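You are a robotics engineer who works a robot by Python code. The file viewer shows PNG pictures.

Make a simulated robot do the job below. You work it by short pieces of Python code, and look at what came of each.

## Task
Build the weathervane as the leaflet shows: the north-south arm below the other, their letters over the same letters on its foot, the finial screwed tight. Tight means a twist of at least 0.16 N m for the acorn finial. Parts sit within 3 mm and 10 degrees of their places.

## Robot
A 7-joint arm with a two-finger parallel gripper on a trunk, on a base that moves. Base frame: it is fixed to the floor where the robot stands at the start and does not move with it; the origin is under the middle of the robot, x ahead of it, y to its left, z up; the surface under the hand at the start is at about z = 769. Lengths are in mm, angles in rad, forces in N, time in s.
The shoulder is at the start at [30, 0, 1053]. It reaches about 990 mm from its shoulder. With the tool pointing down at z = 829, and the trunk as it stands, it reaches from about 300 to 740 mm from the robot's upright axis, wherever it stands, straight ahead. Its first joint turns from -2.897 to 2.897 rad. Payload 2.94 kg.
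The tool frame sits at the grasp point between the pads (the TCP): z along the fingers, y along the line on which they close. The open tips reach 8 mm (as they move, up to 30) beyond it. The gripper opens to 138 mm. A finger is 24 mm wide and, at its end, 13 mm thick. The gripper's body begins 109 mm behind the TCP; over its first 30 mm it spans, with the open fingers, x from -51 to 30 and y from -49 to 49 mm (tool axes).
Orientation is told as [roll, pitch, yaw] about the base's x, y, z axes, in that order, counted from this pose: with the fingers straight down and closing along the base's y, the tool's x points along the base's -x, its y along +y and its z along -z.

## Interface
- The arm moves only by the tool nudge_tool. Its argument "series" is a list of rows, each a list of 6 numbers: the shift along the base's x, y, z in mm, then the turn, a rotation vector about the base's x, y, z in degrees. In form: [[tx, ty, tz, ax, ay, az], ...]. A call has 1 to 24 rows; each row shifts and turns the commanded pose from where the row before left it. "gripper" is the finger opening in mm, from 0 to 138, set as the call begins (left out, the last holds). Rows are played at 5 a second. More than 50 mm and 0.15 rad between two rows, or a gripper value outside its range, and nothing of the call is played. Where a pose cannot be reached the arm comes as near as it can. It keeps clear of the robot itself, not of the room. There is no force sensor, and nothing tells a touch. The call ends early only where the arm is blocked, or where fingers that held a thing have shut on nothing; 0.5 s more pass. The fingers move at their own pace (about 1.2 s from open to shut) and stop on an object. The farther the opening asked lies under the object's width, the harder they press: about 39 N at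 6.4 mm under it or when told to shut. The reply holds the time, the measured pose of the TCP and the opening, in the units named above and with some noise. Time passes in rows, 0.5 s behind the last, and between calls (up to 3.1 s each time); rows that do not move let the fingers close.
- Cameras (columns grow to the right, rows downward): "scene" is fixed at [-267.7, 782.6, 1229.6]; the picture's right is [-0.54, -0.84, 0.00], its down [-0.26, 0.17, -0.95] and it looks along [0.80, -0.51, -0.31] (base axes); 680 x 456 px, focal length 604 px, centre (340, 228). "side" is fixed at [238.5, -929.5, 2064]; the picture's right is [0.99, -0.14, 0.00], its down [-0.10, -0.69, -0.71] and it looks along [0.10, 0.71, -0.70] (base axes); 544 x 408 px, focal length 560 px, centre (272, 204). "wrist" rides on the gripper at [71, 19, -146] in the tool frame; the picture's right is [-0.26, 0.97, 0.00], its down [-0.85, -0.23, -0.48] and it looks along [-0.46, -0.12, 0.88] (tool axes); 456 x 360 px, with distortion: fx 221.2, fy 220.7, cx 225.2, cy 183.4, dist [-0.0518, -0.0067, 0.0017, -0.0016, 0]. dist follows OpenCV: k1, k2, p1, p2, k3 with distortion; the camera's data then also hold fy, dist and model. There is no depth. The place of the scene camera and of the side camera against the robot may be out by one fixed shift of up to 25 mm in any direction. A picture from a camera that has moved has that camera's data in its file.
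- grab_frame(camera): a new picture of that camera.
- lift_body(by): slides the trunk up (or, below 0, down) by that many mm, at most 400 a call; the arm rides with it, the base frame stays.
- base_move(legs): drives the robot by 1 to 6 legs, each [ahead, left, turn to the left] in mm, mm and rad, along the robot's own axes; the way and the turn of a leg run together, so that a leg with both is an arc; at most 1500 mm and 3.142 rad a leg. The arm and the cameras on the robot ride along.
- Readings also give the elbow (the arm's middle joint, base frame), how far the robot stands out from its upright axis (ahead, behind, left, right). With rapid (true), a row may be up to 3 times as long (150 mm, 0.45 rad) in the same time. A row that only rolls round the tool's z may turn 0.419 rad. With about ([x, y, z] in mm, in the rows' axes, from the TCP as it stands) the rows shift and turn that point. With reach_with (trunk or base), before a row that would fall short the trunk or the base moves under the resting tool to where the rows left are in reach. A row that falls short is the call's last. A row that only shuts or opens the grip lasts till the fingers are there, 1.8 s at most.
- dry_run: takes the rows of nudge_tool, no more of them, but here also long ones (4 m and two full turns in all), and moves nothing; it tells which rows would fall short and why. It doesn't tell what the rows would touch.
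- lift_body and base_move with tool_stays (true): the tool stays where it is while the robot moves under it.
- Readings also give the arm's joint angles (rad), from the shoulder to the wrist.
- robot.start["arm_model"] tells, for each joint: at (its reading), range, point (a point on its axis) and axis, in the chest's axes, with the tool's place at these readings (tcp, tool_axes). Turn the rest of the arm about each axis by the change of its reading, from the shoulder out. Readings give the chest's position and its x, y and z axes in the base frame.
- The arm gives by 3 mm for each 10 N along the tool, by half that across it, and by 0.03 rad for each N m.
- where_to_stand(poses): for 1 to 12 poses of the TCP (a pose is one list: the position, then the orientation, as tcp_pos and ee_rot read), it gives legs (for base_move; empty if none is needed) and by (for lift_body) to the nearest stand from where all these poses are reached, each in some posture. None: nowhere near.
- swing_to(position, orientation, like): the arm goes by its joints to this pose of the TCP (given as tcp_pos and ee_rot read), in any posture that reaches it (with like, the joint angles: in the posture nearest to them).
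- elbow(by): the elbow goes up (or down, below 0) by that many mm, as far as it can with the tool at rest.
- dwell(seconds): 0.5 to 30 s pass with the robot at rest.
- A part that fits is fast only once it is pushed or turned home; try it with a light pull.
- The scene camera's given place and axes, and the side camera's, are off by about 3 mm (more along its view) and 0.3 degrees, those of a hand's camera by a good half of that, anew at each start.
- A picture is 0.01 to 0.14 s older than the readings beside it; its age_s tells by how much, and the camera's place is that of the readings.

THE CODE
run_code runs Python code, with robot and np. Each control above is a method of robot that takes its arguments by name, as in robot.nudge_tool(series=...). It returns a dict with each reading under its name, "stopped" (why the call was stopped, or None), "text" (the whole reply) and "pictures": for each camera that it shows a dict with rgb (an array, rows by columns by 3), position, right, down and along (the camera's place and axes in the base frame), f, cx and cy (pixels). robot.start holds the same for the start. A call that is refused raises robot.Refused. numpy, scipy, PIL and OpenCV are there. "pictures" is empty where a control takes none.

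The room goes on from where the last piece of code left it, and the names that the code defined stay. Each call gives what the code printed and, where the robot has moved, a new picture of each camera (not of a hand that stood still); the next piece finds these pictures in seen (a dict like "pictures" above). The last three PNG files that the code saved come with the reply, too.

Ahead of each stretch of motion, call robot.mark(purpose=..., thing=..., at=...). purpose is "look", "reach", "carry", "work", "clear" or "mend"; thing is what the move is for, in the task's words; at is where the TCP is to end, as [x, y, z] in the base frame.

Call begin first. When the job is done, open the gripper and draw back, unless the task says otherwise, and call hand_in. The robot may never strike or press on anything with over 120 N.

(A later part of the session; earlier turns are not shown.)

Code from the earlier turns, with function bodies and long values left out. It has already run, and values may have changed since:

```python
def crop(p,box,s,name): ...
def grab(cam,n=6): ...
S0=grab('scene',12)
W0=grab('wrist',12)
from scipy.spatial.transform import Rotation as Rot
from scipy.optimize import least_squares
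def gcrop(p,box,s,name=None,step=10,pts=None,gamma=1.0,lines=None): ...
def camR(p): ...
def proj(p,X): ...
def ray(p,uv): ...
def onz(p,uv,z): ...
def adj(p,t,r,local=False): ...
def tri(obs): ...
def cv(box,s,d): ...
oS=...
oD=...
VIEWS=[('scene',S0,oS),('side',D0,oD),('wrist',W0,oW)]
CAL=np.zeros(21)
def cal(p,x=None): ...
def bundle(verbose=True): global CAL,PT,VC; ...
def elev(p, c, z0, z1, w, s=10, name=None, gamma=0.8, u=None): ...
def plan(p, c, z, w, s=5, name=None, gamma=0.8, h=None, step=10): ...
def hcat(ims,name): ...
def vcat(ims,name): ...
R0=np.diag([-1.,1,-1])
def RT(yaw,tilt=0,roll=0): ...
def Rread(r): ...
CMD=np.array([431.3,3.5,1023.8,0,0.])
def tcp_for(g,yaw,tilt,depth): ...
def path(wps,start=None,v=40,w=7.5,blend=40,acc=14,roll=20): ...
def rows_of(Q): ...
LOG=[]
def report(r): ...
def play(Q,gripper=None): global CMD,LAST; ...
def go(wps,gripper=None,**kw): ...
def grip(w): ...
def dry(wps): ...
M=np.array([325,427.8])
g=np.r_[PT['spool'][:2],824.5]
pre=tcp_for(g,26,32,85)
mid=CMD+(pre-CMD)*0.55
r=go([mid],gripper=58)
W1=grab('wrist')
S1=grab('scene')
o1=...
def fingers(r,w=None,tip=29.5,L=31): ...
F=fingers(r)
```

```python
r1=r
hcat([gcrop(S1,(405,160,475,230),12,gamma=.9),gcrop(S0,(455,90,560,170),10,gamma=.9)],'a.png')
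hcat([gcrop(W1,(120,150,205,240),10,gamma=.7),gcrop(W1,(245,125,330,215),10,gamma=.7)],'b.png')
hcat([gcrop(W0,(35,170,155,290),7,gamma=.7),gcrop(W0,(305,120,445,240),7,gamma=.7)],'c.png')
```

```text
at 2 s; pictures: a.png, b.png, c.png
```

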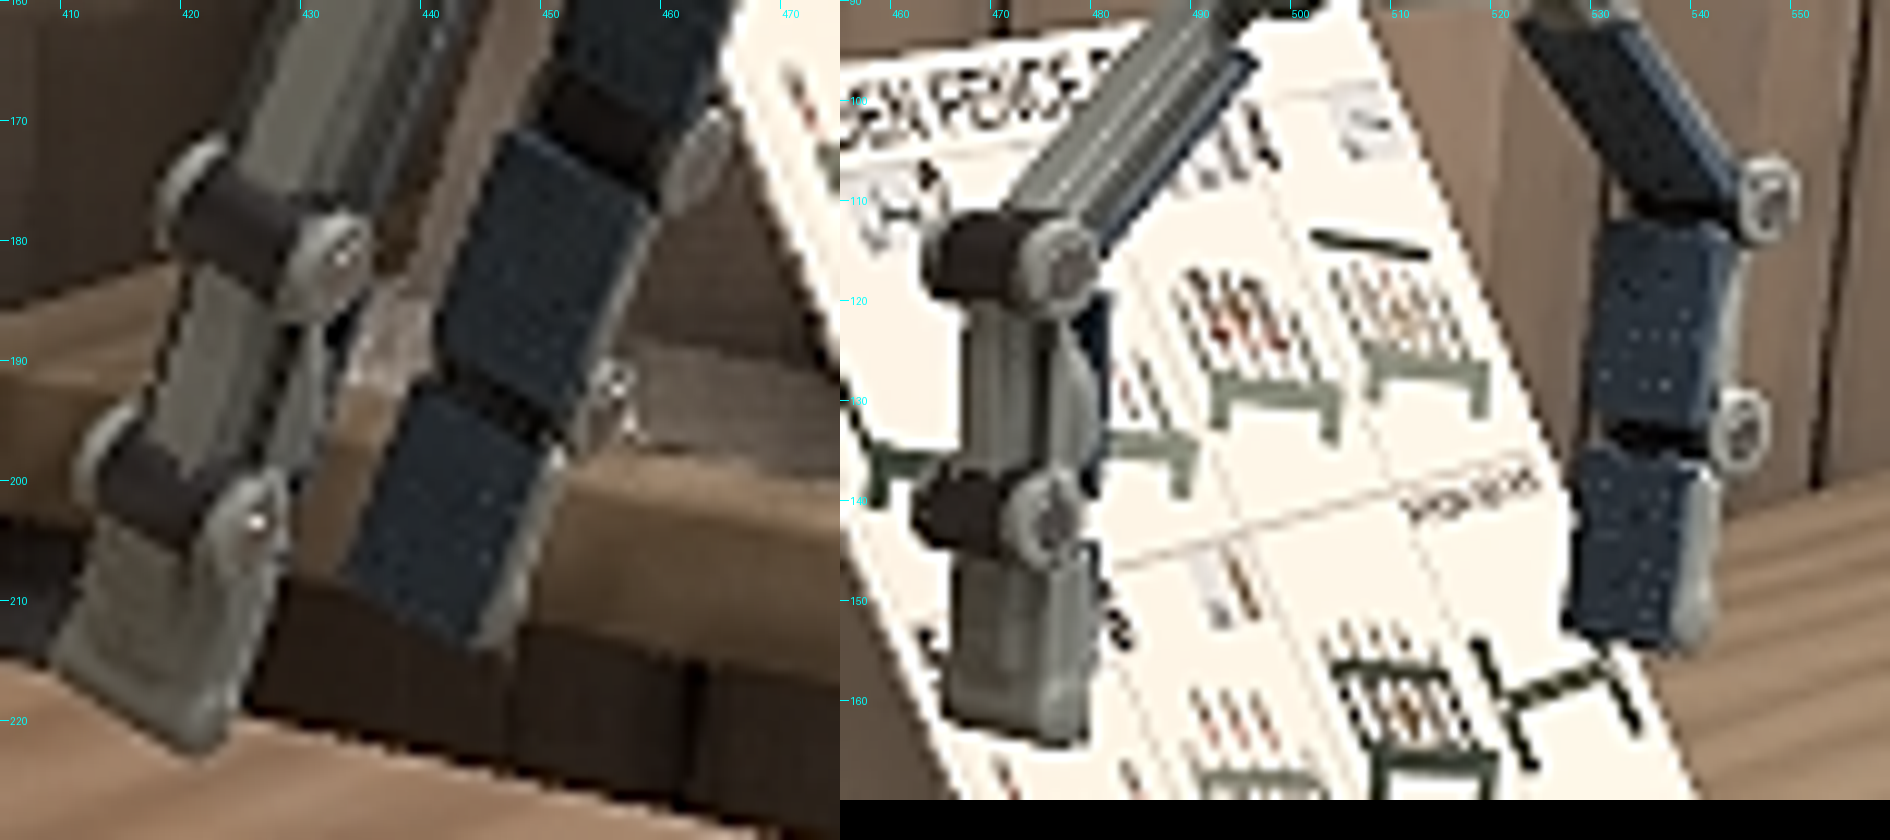

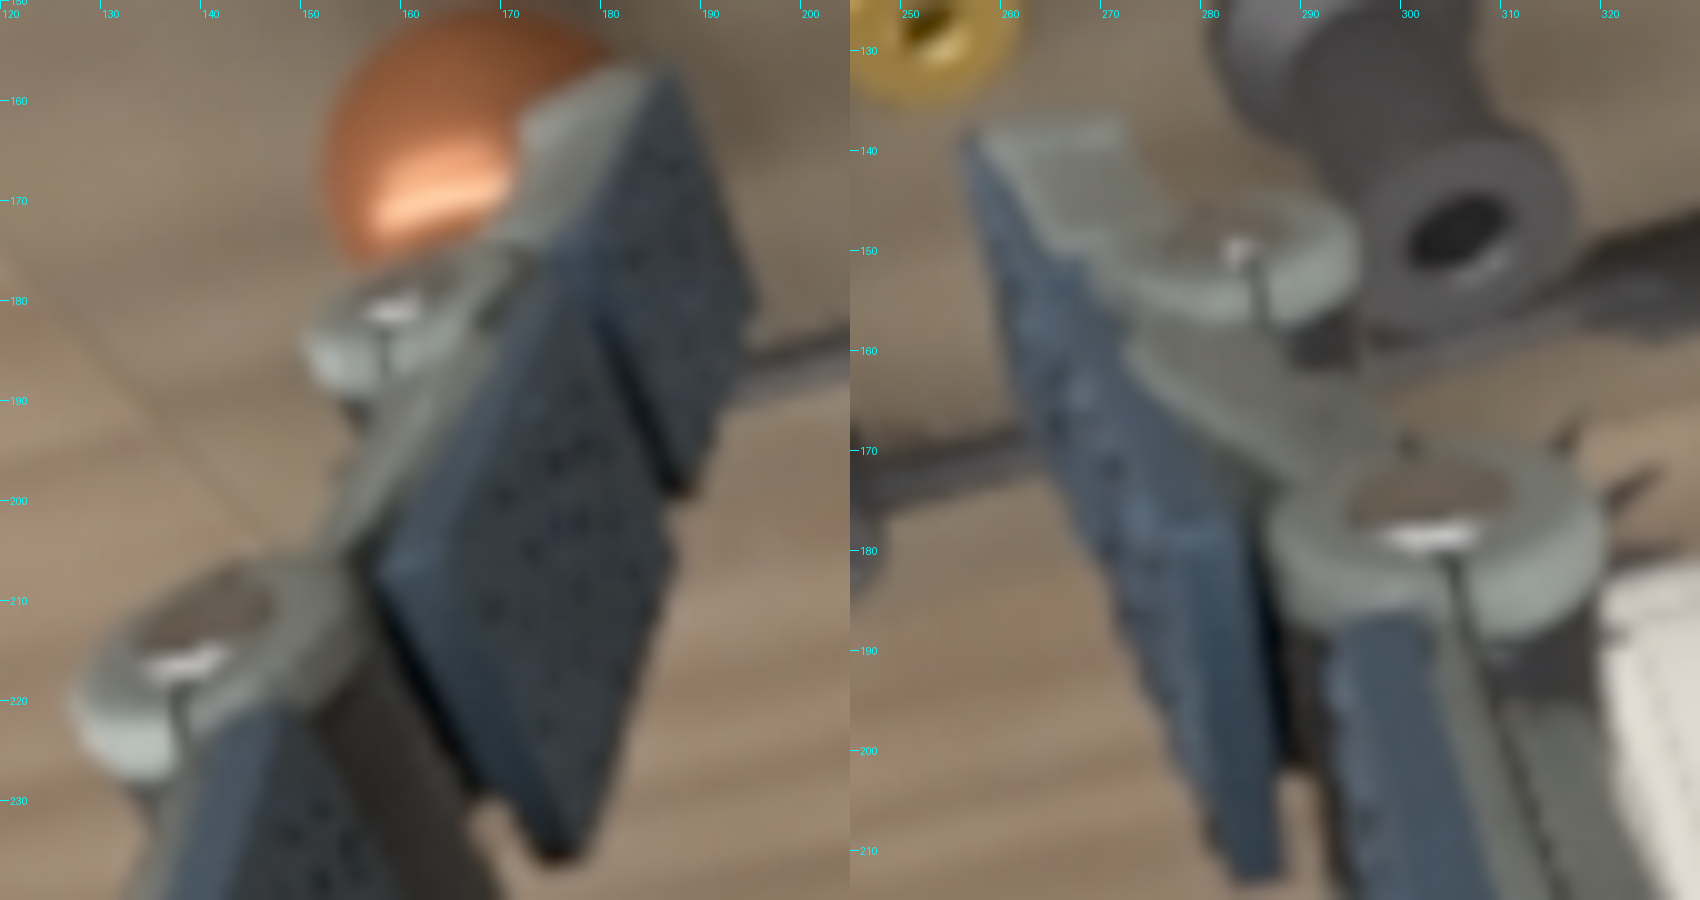

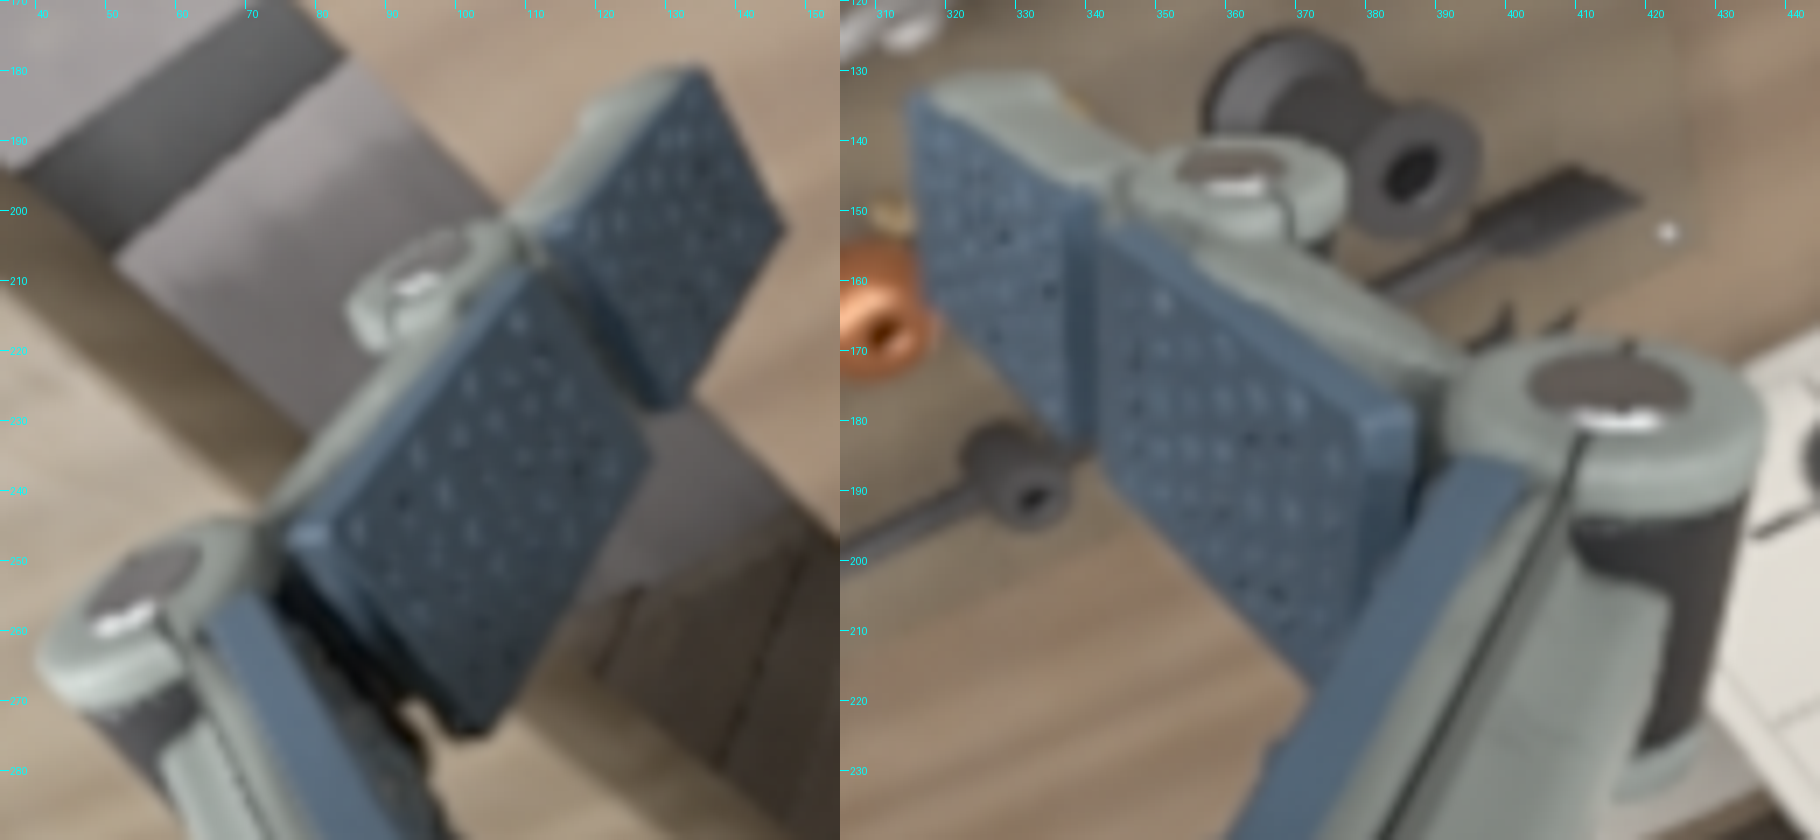

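```python
for rr,W in [(robot.start,W0),(r1,W1),(r1,r1['pictures'].get('wrist',W1))]:
    R=Rread(rr);print(R.T@(W['position']-np.array(rr['tcp_pos'])),(R.T@camR(W)).round(4).T.ravel())
EXt=np.mean([Rread(rr).T@(W['position']-np.array(rr['tcp_pos'])) for rr,W in [(robot.start,W0),(r1,W1)]],0)
EXR=Rot.from_matrix([Rread(rr).T@camR(W) for rr,W in [(robot.start,W0),(r1,W1)]]).mean().as_matrix()
def toolpose(W):
    R=camR(W)@EXR.T; return W['position']-R@EXt,R
# (wrist view, scene pic, kind, wrist +y, wrist -y, scene +y, scene -y)
CAPS=[(W0,S0,0,(305+(1609-840)/7,120+389/7),(35+143/7,170+586/7),(455+(1071-840)/10,90+26.5),(455+(1770-840)/10,90+20.0)),
(W0,S0,1,(305+(1232-840)/7,120+169/7),(35+429/7,170+262/7),(455+(1056-840)/10,90+52.1),(455+(1742-840)/10,90+43.4)),
(W1,S1,0,(245+(1432-850)/10,125+50.0),(120+20.3,150+62.1),(405+342/12,160+255/12),(405+705/12,160+149/12)),
(W1,S1,1,(245+(1228-850)/10,125+23.2),(120+40.5,150+29.2),(405+252/12,160+522/12),(405+608/12,160+401/12))]
def bundle(verbose=True):
    global CAL,PT,VC,CAPX
    names=sorted({k for _,_,o in VIEWS for k in o if sum(k in oo for _,_,oo in VIEWS)>1})
    X0=np.array([tri([(cal(p),o[k]) for _,p,o in VIEWS if k in o]) for k in names])
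    wi=[i for i,v in enumerate(VIEWS) if v[0]=='wrist']
    n1=21+6*len(wi);n0=n1+1+2*len(CAPS)
    sig=np.r_[[14]*3,[4]*3,[.3]*3,[4]*3,[.3]*3,[1.8,1.8,3],[.2]*3,([.3]*3+[.06]*3)*len(wi)]
    def cams(x):
        out=[]
        for i,(c,p,o) in enumerate(VIEWS):
            q=cal(p,x)
            if c=='wrist':
                j=21+6*wi.index(i); q=adj(q,x[j:j+3],x[j+3:j+6])
            out.append(q)
        return out
    def capres(x):
        r=[]
        for i,(W,S,k,a,b,c,d) in enumerate(CAPS):
            t,R=toolpose(W);A=x[n1];B,C=x[n1+1+2*i:n1+3+2*i]
            X=t+np.array([[A,B,C],[A,-B,C]])@R.T
            r+= [((proj(cal(W,x),X)-[a,b])/0.5).ravel(),((proj(cal(S,x),X)-[c,d])/0.35).ravel()]
        return np.concatenate(r)
    def res(x):
        X=x[n0:].reshape(-1,3);r=[x[:n1]/sig,capres(x)]
        for q,(c,p,o) in zip(cams(x),VIEWS):
            ks=[k for k in o if k in names]
            r.append(((proj(q,X[[names.index(k) for k in ks]])-np.array([o[k] for k in ks]))/0.3).ravel())
        zs=np.array([X[names.index(k),2] for k in ['s1','s2','s3','s4']])
        r.append((zs-zs.mean())/0.2); r.append([(zs.mean()-769.5)/3])
        return np.concatenate(r)
    s=least_squares(res,np.r_[CAL,np.zeros(n1-21),15,[60,-30]*len(CAPS),X0.ravel()],loss='soft_l1',f_scale=2,x_scale='jac')
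    CAL=s.x[:21];PT=dict(zip(names,s.x[n0:].reshape(-1,3)));VC=cams(s.x);CAPX=s.x[n1:n0]
    sd=np.sqrt(np.diag(np.linalg.inv(s.jac.T@s.jac)))
    if verbose:
        print('cost',s.cost,'\n',CAL.round(2),'sd wrist',sd[15:21].round(2),'\ncaps',CAPX.round(1),np.abs(capres(s.x)).max())
        for i,k in enumerate(names):
            print(k,PT[k].round(1),sd[n0+3*i:n0+3*i+3].round(1),[round(float(np.linalg.norm(proj(q,PT[k])[0]-o[k])),1) for q,(c,p,o) in zip(VC,VIEWS) if k in o])
bundle()
```

```text
[  71.71816415   18.12829091 -145.        ] [-0.2604  0.9655 -0.0004 -0.8492 -0.2293 -0.4757 -0.4594 -0.1235  0.8796]
[  71.30870659   19.82462143 -143.05699127] [-0.2613  0.9653 -0.0011 -0.848  -0.2301 -0.4775 -0.4612 -0.1238  0.8786]
[  71.30870659   19.82462143 -143.05699127] [-0.2613  0.9653 -0.0011 -0.848  -0.2301 -0.4775 -0.4612 -0.1238  0.8786]
cost 32.03528028182491 
 [-6.63  3.94 -5.85 -2.39  5.88 -1.42  0.15  0.06 -0.24  1.81 -5.3   0.94  0.01  0.09 -0.15  0.49  3.33 -3.02  0.09 -0.04 -0.05] sd wrist [0.4  1.5  1.16 0.12 0.1  0.07] 
caps [ 13.8  83.5 -71.8  82.8 -31.2  43.7 -51.3  43.  -11.4] 1.8968495510689212
E [341.5 370.5 777.1] [1.6 1.1 1.9] [0.1, 0.2]
S [264.1 416.  777.3] [1.6 1.2 1.9] [0.0, 0.1]
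W [310.1 495.6 777.9] [1.7 1.3 1.9] [0.1, 0.2]
arrow [627.7 170.9 799.2] [1.6 0.8 1.7] [0.2, 0.1, 0.2, 0.1]
big [590.6  49.4 795.1] [1.5 0.7 1.8] [0.2, 0.1, 0.2]
bigh [590.3  49.4 819.4] [1.5 0.8 1.8] [0.5, 0.1, 0.5]
collar [530.8 184.  781.7] [1.5 0.7 1.8] [0.1, 0.1, 0.1]
ew [446.8  94.1 785.6] [1.4 0.6 1.8] [0.1, 0.1, 0.2, 0.1]
fin [443.4 -68.5 815.3] [1.4 0.7 1.7] [0.2, 0.2, 0.2, 0.0]
msh [327.2 431.9 926.7] [1.6 1.2 1.6] [0.1, 0.1]
ns [504.7  80.8 786.1] [1.4 0.6 1.8] [0.1, 0.1, 0.1, 0.1]
pA [344.2 243.3 789.2] [1.4 0.8 1.7] [0.1, 0.2, 0.0]
pB [367.6 166.6 790. ] [1.4 0.7 1.7] [0.1, 0.0, 0.1]
pC [392.   84.7 779.2] [1.4 0.6 1.8] [0.2, 0.1, 0.3, 0.2]
pD [416.8   3.  789.2] [1.4 0.6 1.8] [0.2, 0.3, 0.1, 0.1]
pE [464.8 122.2 782.9] [1.4 0.6 1.8] [0.1, 0.2, 0.1]
pF [540.9 145.2 782.2] [1.5 0.7 1.8] [0.2, 0.4, 0.1]
s1 [300.3 281.7 768.4] [1.5 1.1 1.7] [0.0, 0.0]
s2 [ 416.7 -103.   768.4] [1.4 0.9 1.7] [0.2, 0.7, 0.3, 0.3]
s3 [722.8 -10.5 768.4] [1.8 0.9 1.7] [0.2, 0.2, 0.2]
s4 [608.  373.8 768.4] [1.6 1.1 1.7] [0.3, 0.3, 0.3, 0.2]
small [562.4 132.  787.4] [1.5 0.7 1.8] [0.5, 0.1, 0.4, 0.1]
smallh [561.8 131.8 804.4] [1.5 0.6 1.7] [0.2, 0.2, 0.2, 0.1]
spool [537.5 252.8 829.7] [1.4 0.8 1.7] [0.1, 0.3, 0.0, 0.1]
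at 2 s; pictures: none, as the robot has not moved
```

```python
g=np.array([536,252,825.5])
r2=go([tcp_for(g,26,32,68)])
W2=grab('wrist');S2=grab('scene');D2=grab('side')
def ex(rr,W):
    R=Rread(rr);Rc=RT(*CMD[3:]);print('cam in read tool',(R.T@(W['position']-np.array(rr['tcp_pos']))).round(2),np.degrees(Rot.from_matrix(R.T@camR(W)@EXR.T).as_rotvec()).round(2),'in cmd',(Rc.T@(W['position']-CMD[:3])).round(2),np.degrees(Rot.from_matrix(Rc.T@camR(W)@EXR.T).as_rotvec()).round(2))
ex(r2,W2)
print({k:v for k,v in robot.grab_frame(camera='wrist').items() if k!='pictures'})
gcrop(W2,(0,0,456,300),4,'a.png',pts=proj(cal(W2),list(PT.values())),step=20)
```

```text
t 3.7 cmd [503.6 236.2 883.2  26.   32. ] tcp [503.6, 236.8, 882.1] dpos [-0.   0.6 -1.1] drot [ 0.06 -0.    0.21] w 58.1 stop None 
   q [-0.44, 0.351, 0.03, 2.178, -0.241, 0.056, 0.246] chest [0.2, -0.2, 1054.4]
cam in read tool [  71.19   20.38 -146.66] [0.06 0.04 0.04] in cmd [  71.67   20.33 -145.64] [-0.09  0.01 -0.12]
{'stopped': None, 'text': 'taken', 'taken': ''}
at 4 s; pictures: scene, wrist, side, a.png
```

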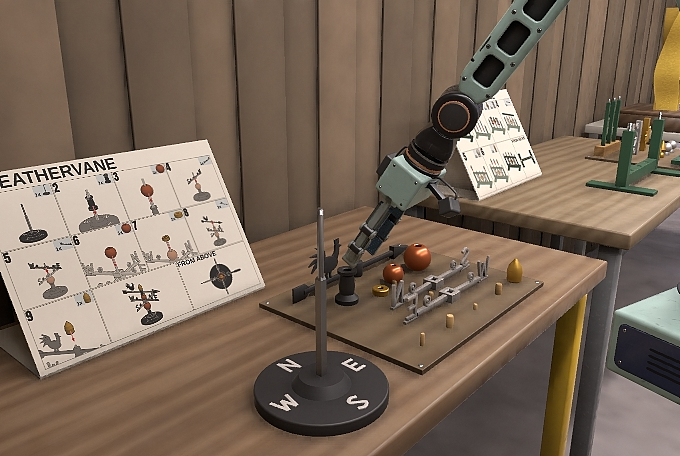

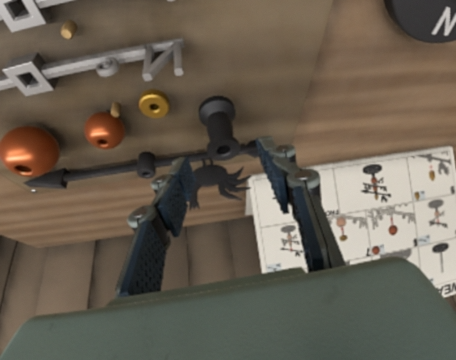

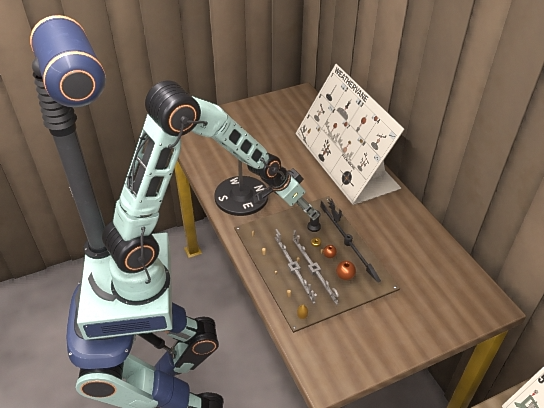

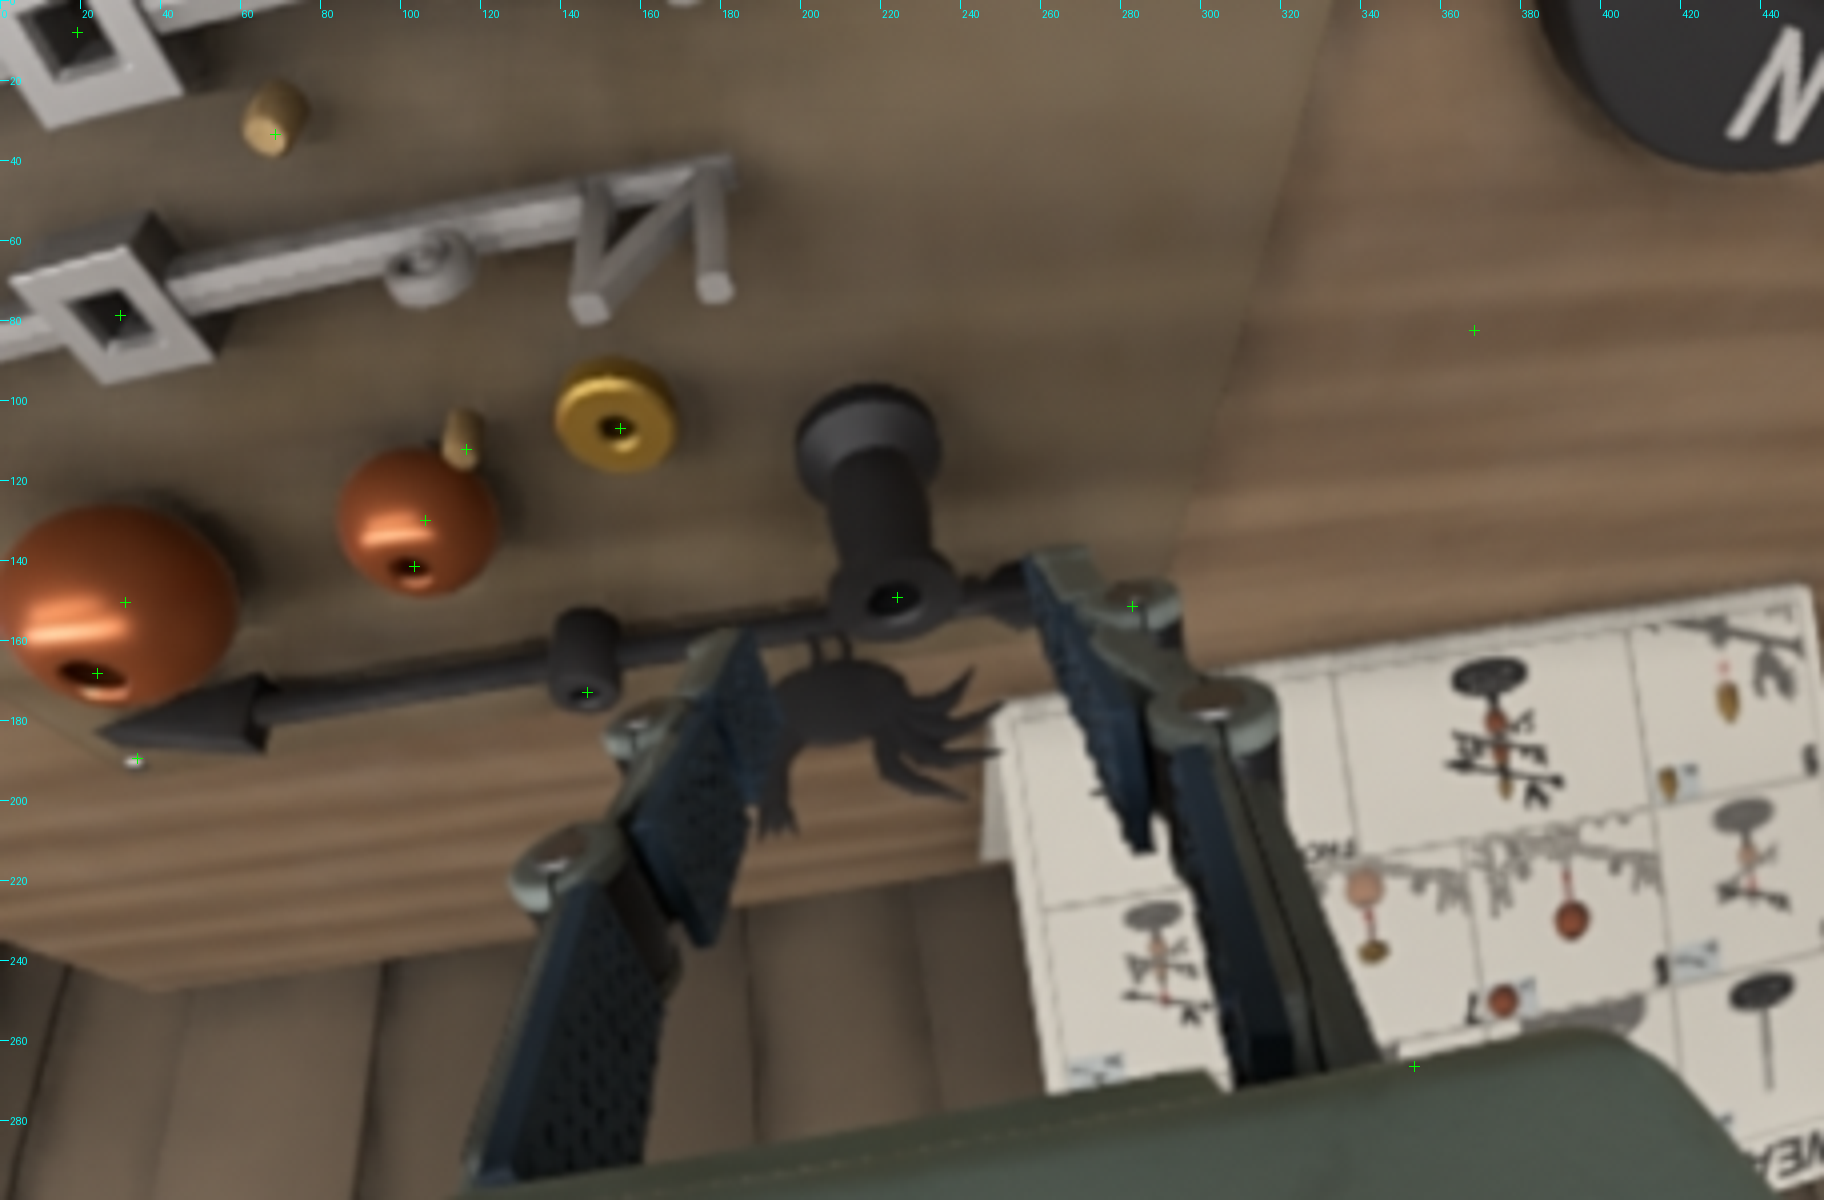

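```python
AM=robot.start['arm_model']
def fk(r):
    q=np.array(r['joint angles']);R=np.eye(3);t=np.zeros(3)
    for i in range(7):
        a=np.array(AM['axis'][i]);a=a/np.linalg.norm(a);p=np.array(AM['point'][i])
        Ri=Rot.from_rotvec(a*(q[i]-AM['at'][i])).as_matrix()
        t=t+R@(p-Ri@p);R=R@Ri
    return R@np.array(AM['tcp'])+t+np.array(r['chest position']),R@np.array(AM['tool_axes']).T
EXt=np.array([71.3,19.2,-145.7])
def cmp(c,rr,W):
    Rc=RT(*c[3:]);e=lambda R:np.degrees(Rot.from_matrix(R@Rc.T).as_rotvec()).round(2)
    t,R=fk(rr);t2,R2=toolpose(W)
    print('fk',(t-c[:3]).round(1),e(R),'read',(np.array(rr['tcp_pos'])-c[:3]).round(1),e(Rread(rr)),'cam',(t2-c[:3]).round(1),e(R2))
C0=np.array([431.3,3.5,1023.8,0,0.])
cmp(C0,robot.start,W0);cmp(LOG[0][0],r1,W1);cmp(LOG[1][0],r2,W2)
hcat([gcrop(S2,(335,205,405,310),10,gamma=.7),gcrop(W2,(185,85,255,170),12,gamma=.5)],'a.png')
```

```text
fk [ 0.4 -0.2  0.8] [-0.03  0.02  0.06] read [-0.3  0.1 -0.3] [ 0.    0.   -0.06] cam [-0.9 -1.  -1.1] [-0.    0.06 -0.03]
fk [-0.6  1.2 -0.9] [-0.09 -0.09  0.18] read [-1.4  0.5 -0. ] [-0.24 -0.17  0.11] cam [-0.7  1.3 -2.4] [-0.21 -0.23  0.09]
fk [-0.3  0.8  0.2] [0.09 0.05 0.16] read [-0.   0.6 -1.1] [ 0.06 -0.    0.21] cam [-0.9  1.2 -0.3] [0.01 0.02 0.15]
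at 4 s; pictures: a.png
```

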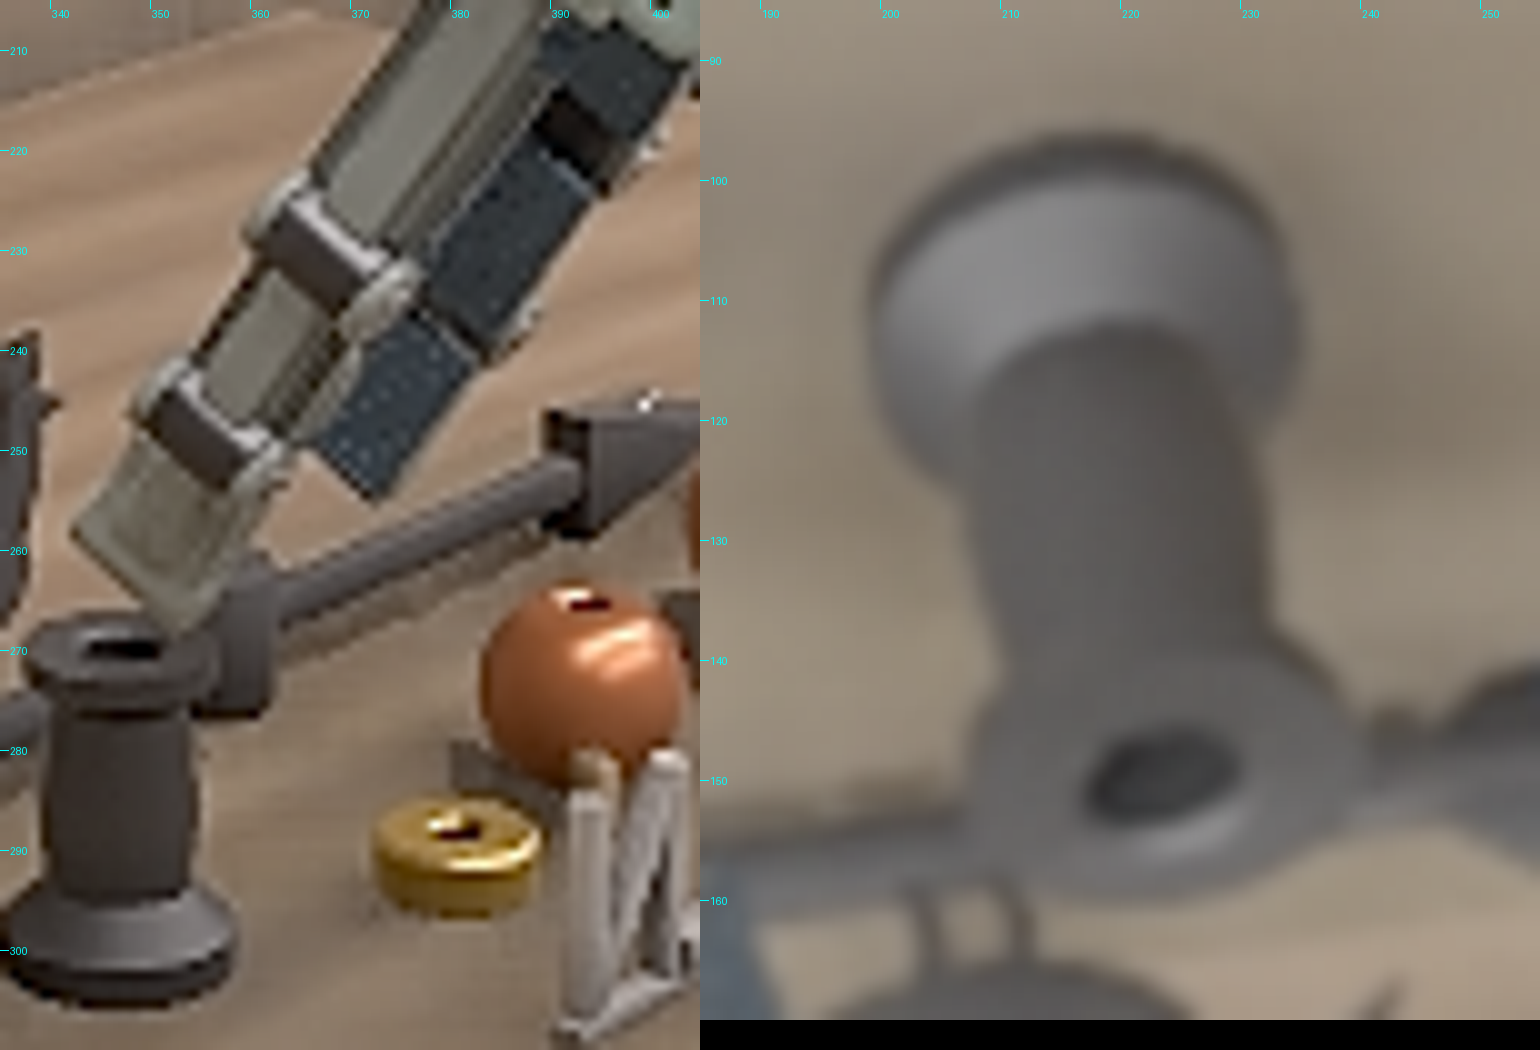

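```python
def fuse(rr,W):
    if 'fused' in W: return W
    t,R=fk(rr);t2,R2=toolpose(W)
    tt=.4*t+.33*np.array(rr['tcp_pos'])+.27*t2;RR=Rot.from_matrix([R,Rread(rr),R2]).mean().as_matrix()
    W['raw']=(W['position'],camR(W));W['position']=tt+RR@EXt;W['right'],W['down'],W['along']=(RR@EXR).T;W['fused']=(tt,RR)
    return W
fuse(robot.start,W0);fuse(r1,W1);fuse(r2,W2)
o2=cv((0,0),4,dict(pE=(267,137),ns=(112,318),collar=(616,427),pF=(462,452),smallh=(410,571),bigh=(93,680),arrow=(586,696),s3=(134,762),small=(419,523)))
o2['spool']=(185+(1167-700)/12,85+783/12)
VIEWS.append(('wrist',W2,o2));bundle()
```

```text
cost 32.271976134976306 
 [-3.76  3.93 -8.61 -1.66  2.44 -0.8   0.18  0.06 -0.25  1.34 -2.08  0.12 -0.    0.05 -0.16  0.41  2.21 -0.86  0.03 -0.1  -0.03] sd wrist [0.31 1.24 0.9  0.1  0.1  0.06] 
caps [ 13.7  83.2 -71.4  82.5 -31.1  43.6 -50.9  42.8 -11.2] 1.8136581787049408
E [342.4 369.1 777.5] [1.3 1.  1.6] [0.1, 0.2]
S [265.2 414.4 777.8] [1.3 1.  1.6] [0.0, 0.1]
W [311.  493.6 778.4] [1.4 1.  1.6] [0.1, 0.2]
arrow [627.7 170.3 799.5] [1.3 0.6 1.4] [0.1, 0.1, 0.3, 0.1, 0.2]
big [590.8  49.2 795.4] [1.2 0.7 1.5] [0.3, 0.1, 0.2]
bigh [590.8  49.5 819.8] [1.2 0.7 1.4] [0.3, 0.2, 0.7, 0.2]
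collar [530.8 183.  781.9] [1.2 0.6 1.4] [0.2, 0.1, 0.4, 0.4]
ew [447.5  93.7 786. ] [1.1 0.5 1.5] [0.1, 0.1, 0.2, 0.1]
fin [444.  -68.2 815.6] [1.1 0.7 1.4] [0.1, 0.2, 0.2, 0.1]
msh [328.  430.3 926.5] [1.3 1.  1.4] [0.0, 0.1]
ns [505.1  80.5 786.4] [1.1 0.5 1.4] [0.1, 0.1, 0.1, 0.1, 0.0]
pA [345.4 242.3 789.4] [1.1 0.7 1.4] [0.1, 0.2, 0.0]
pB [368.7 165.9 790.3] [1.1 0.6 1.4] [0.1, 0.0, 0.1]
pC [392.9  84.4 779.6] [1.1 0.5 1.5] [0.2, 0.1, 0.3, 0.2]
pD [417.6   3.  789.6] [1.1 0.6 1.5] [0.2, 0.2, 0.1, 0.1]
pE [465.6 121.7 783.4] [1.  0.5 1.4] [0.1, 0.3, 0.1, 0.2]
pF [541.3 144.6 782.6] [1.2 0.5 1.4] [0.2, 0.4, 0.1, 0.0]
s1 [301.4 280.6 768.9] [1.2 0.9 1.4] [0.0, 0.0]
s2 [ 417.4 -102.6  768.8] [1.2 0.8 1.4] [0.1, 0.7, 0.4, 0.2]
s3 [722.6 -10.6 768.9] [1.4 0.9 1.4] [0.1, 0.2, 0.2, 0.0]
s4 [608.  372.2 768.8] [1.2 0.9 1.4] [0.4, 0.2, 0.2, 0.2]
small [562.4 131.3 787.8] [1.2 0.6 1.4] [0.5, 0.2, 0.5, 0.2, 0.2]
smallh [562.1 131.3 804.9] [1.2 0.5 1.4] [0.1, 0.2, 0.2, 0.1, 0.1]
spool [537.8 251.7 829.9] [1.1 0.6 1.3] [0.0, 0.2, 0.0, 0.1, 0.1]
at 4 s; pictures: none, as the robot has not moved
```

```python
def look(r,n=4):
    W=fuse(r,grab('wrist',n));return W,grab('scene',n),grab('side',n)
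g=np.array([538,251.1,826.3])
robot.mark(purpose='reach',thing='black spool spacer',at=tcp_for(g,26,32,16)[:3].tolist())
ra=go([tcp_for(g,26,32,16)],v=25,acc=10)
Wa,Sa,Da=look(ra)
r3=grip(26)
W3,S3,D3=look(r3)
hcat([gcrop(Wa,(170,100,280,210),7,gamma=.55),gcrop(W3,(170,100,280,210),7,gamma=.55)],'a.png')
hcat([gcrop(Sa,(320,230,400,315),9,gamma=.7),gcrop(S3,(320,230,400,315),9,gamma=.7)],'b.png')
```

```text
t 5.0 cmd [530.4 247.4 839.9  26.   32. ] tcp [529.7, 247.2, 837.2] dpos [-0.7 -0.2 -2.7] drot [ 0.06 -0.    0.21] w 58.1 stop None 
   q [-0.468, 0.506, -0.009, 2.094, -0.241, -0.017, 0.246] chest [0.3, -0.2, 1054.4]
t 6.3 cmd [530.4 247.4 839.9  26.   32. ] tcp [529.9, 247.2, 838.4] dpos [-0.5 -0.2 -1.5] drot [ 0.06 -0.    0.21] w 33.0 stop None 
   q [-0.469, 0.504, -0.01, 2.096, -0.241, -0.017, 0.246] chest [0.2, -0.2, 1054.4]
at 6 s; pictures: scene, wrist, side, a.png, b.png
```

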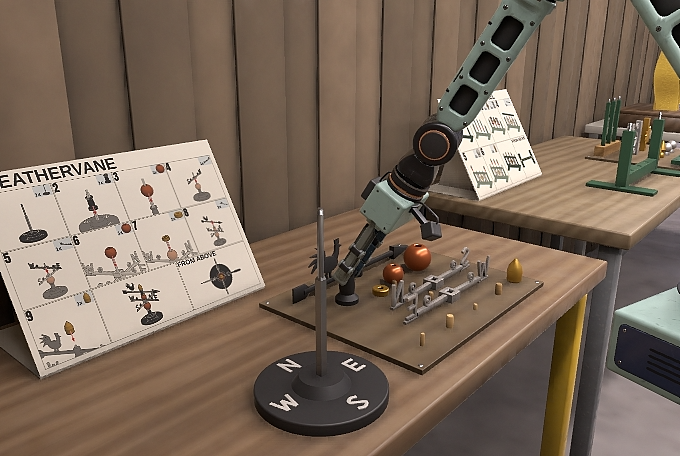

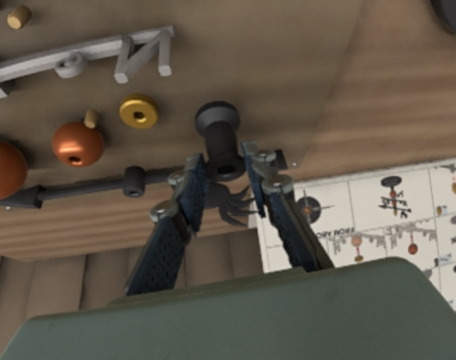

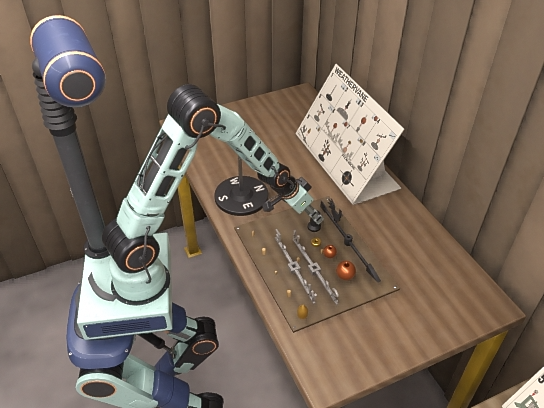

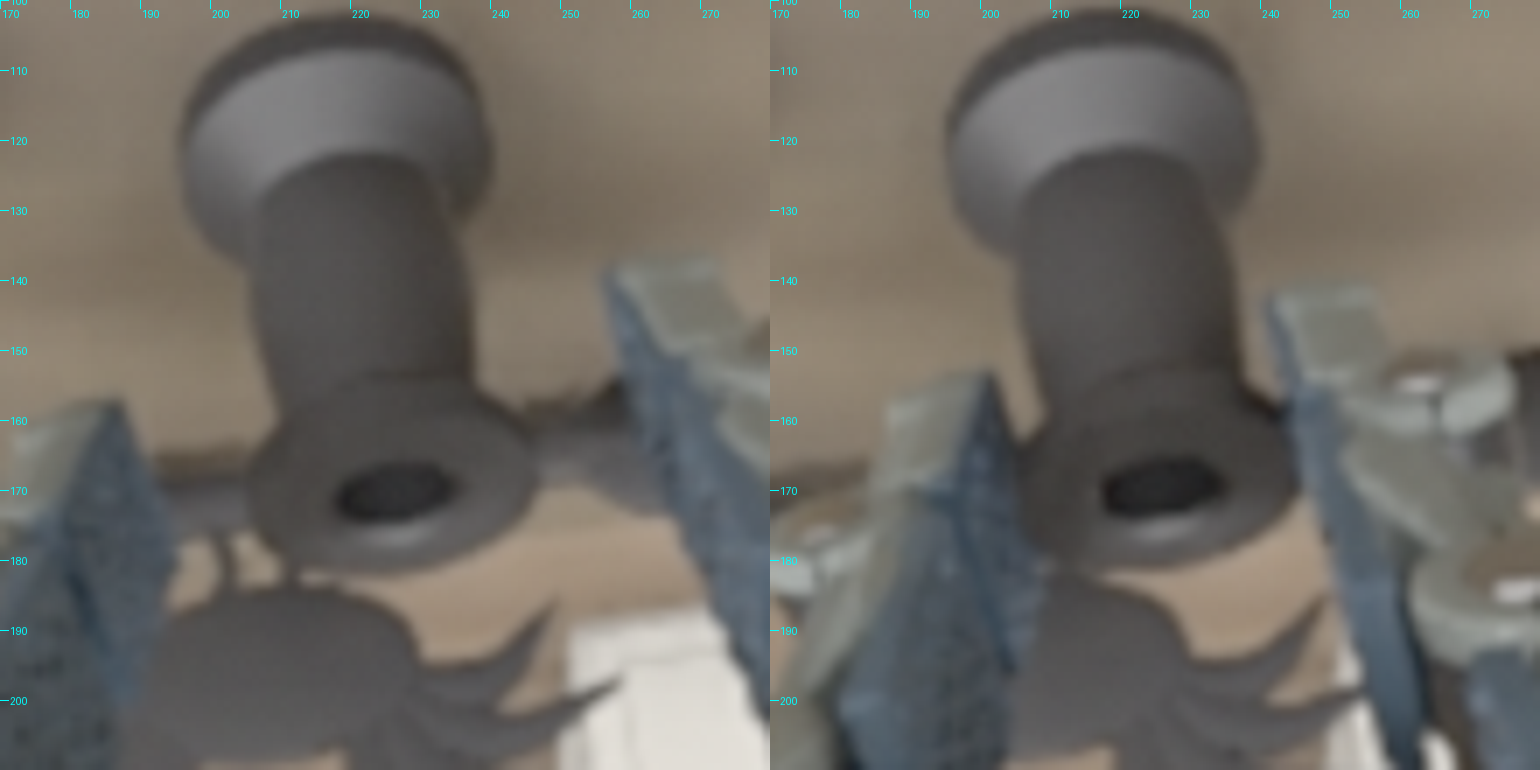

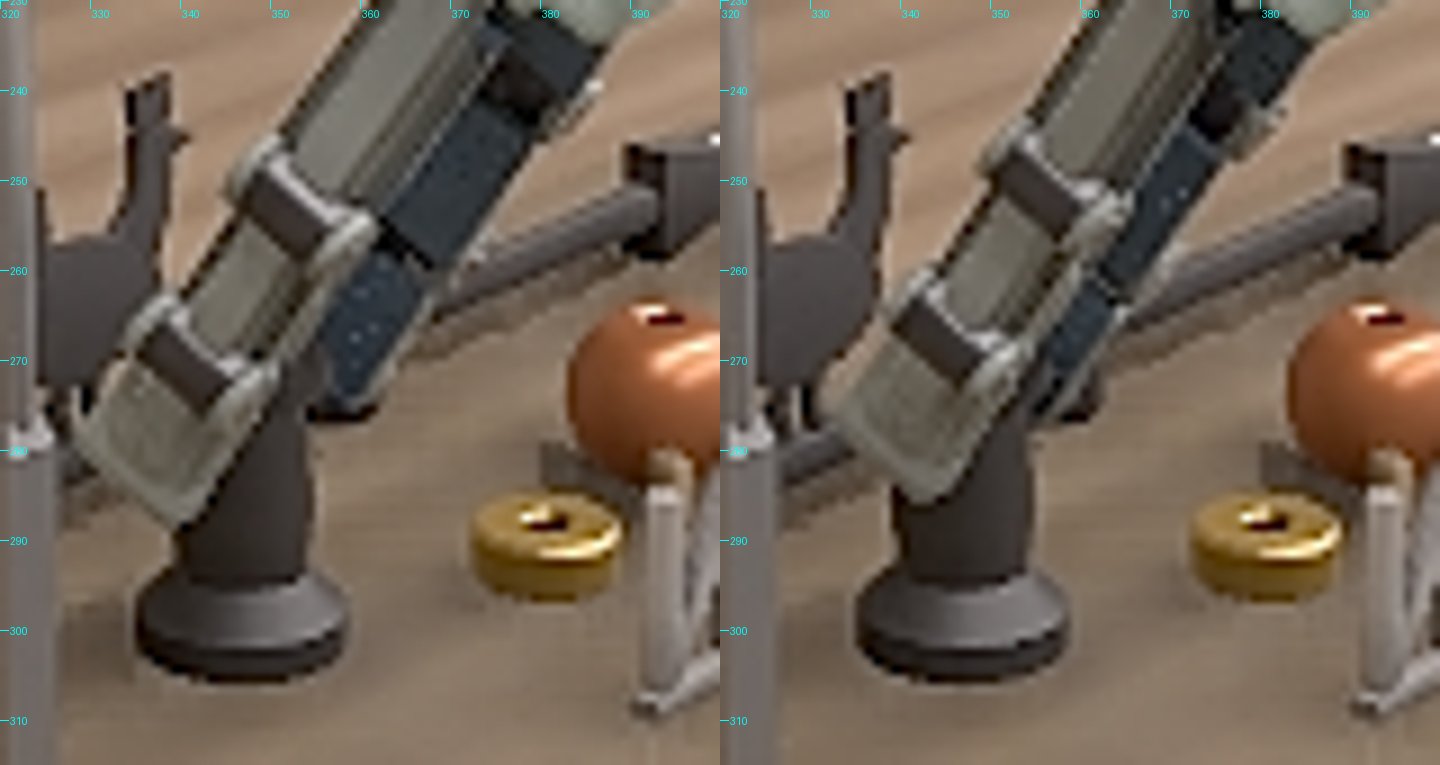

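```python
t,R=W3['fused']
HOLD=np.array([R.T@(np.r_[PT['spool'][:2],z]-t) for z in (769,829.9)])
print(HOLD.round(1),(t-CMD[:3]).round(1))
def pose_for(pt_tool,X,yaw,tilt): return np.r_[np.array(X,float)-RT(yaw,tilt)@pt_tool,yaw,tilt]
M=np.array([327.0,430.8])
end=pose_for(HOLD[0],[*M,1032],55.5,32)
robot.mark(purpose='carry',thing='black spool spacer',at=pose_for(HOLD[0],[*M,790],55.5,32)[:3].tolist())
up=CMD+[0,0,110,0,0]
via=end+(up-end)*0.33;via[2]=end[2]+8
r4=go([up,via,end],blend=[70,70])
W4,S4,D4=look(r4)
cmp(CMD,r4,W4)
def circ(c,z,rad,n=48): a=np.linspace(0,2*np.pi,n);return np.c_[c[0]+rad*np.cos(a),c[1]+rad*np.sin(a),np.full(n,z)]
hcat([elev(cal(p),M,900,1100,35,6,gamma=.65) for p in (S4,W4,D4)],'a.png')
```

```text
[[29.5  0.5 64.5]
 [-2.7  0.6 12.9]] [-0.5 -0.3 -0.5]
t 10.7 cmd [ 322.3  423.  1102.4   55.5   32. ] tcp [322.5, 423.1, 1104.3] dpos [0.2 0.1 1.9] drot [-0.18 -0.11 -0.1 ] w 33.0 stop None 
   q [0.796, 0.082, 1.822, 1.915, -0.159, 0.693, 0.131] chest [0.2, 0.0, 1054.4]
fk [0.6 0.  2. ] [-0.09 -0.09 -0.15] read [0.2 0.1 1.9] [-0.18 -0.11 -0.1 ] cam [0.1 0.  1.6] [-0.15 -0.09 -0.13]
at 11 s; pictures: scene, wrist, side, a.png
```

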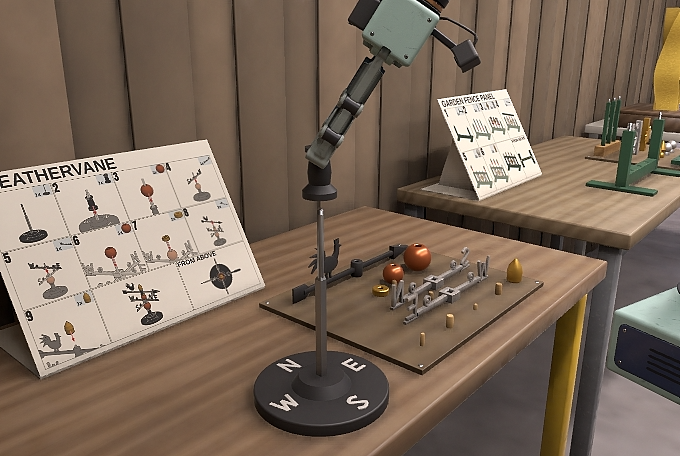

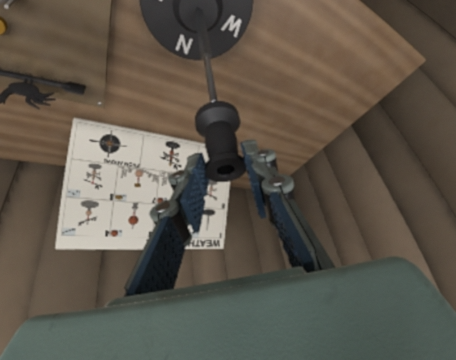

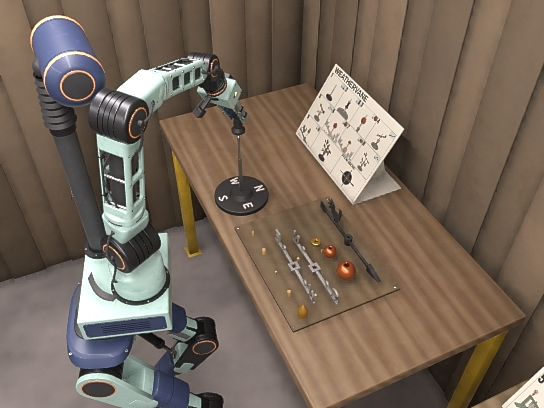

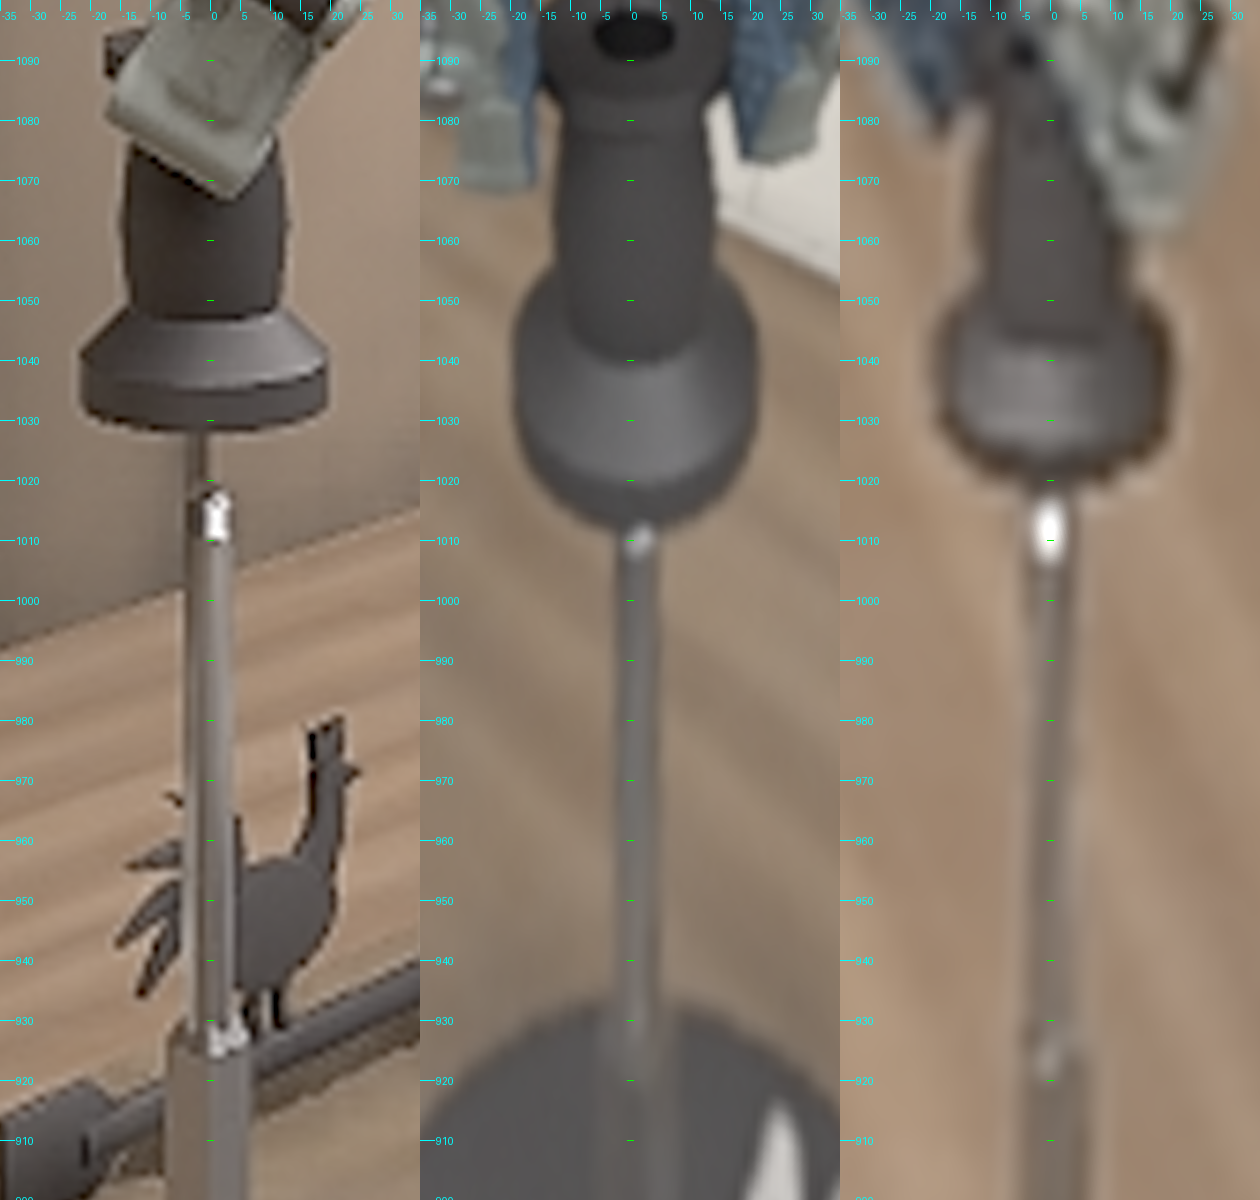

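```python
def lat(p,c): d=np.array(c[:2])-p['position'][:2];d/=np.linalg.norm(d);return np.array([d[1],-d[0]])
def solve2(S,W,a,b): return np.linalg.solve(np.array([lat(cal(S),M),lat(cal(W),M)]),[a,b])
M=M+solve2(S4,W4,-0.3,1.3);print(M)
d=solve2(S4,W4,0.6,0.4);print(d)
r5=go([CMD+[d[0],d[1],-10,0,0],CMD+[d[0],d[1],-92,0,0]],v=16,acc=6,blend=4)
W5,S5,D5=look(r5)
cmp(CMD,r5,W5)
hcat([elev(cal(p),M,890,1030,35,8,gamma=.65) for p in (S5,W5)],'a.png')
```

```text
[328.34218565 430.34832308]
[-0.06285059 -0.66108214]
t 13.1 cmd [ 322.2  422.3 1010.4   55.5   32. ] tcp [322.3, 422.9, 1008.4] dpos [ 0.1  0.6 -2. ] drot [-0.13 -0.03 -0.04] w 33.0 stop None 
   q [0.12, 0.183, 1.182, 2.096, -0.456, 0.449, 0.398] chest [0.3, -0.1, 1054.7]
fk [-0.7  0.9 -0.4] [-0.12 -0.15 -0.01] read [ 0.1  0.6 -2. ] [-0.13 -0.03 -0.04] cam [-0.5  0.9 -1.2] [-0.15 -0.03 -0.07]
at 13 s; pictures: scene, wrist, side, a.png
```

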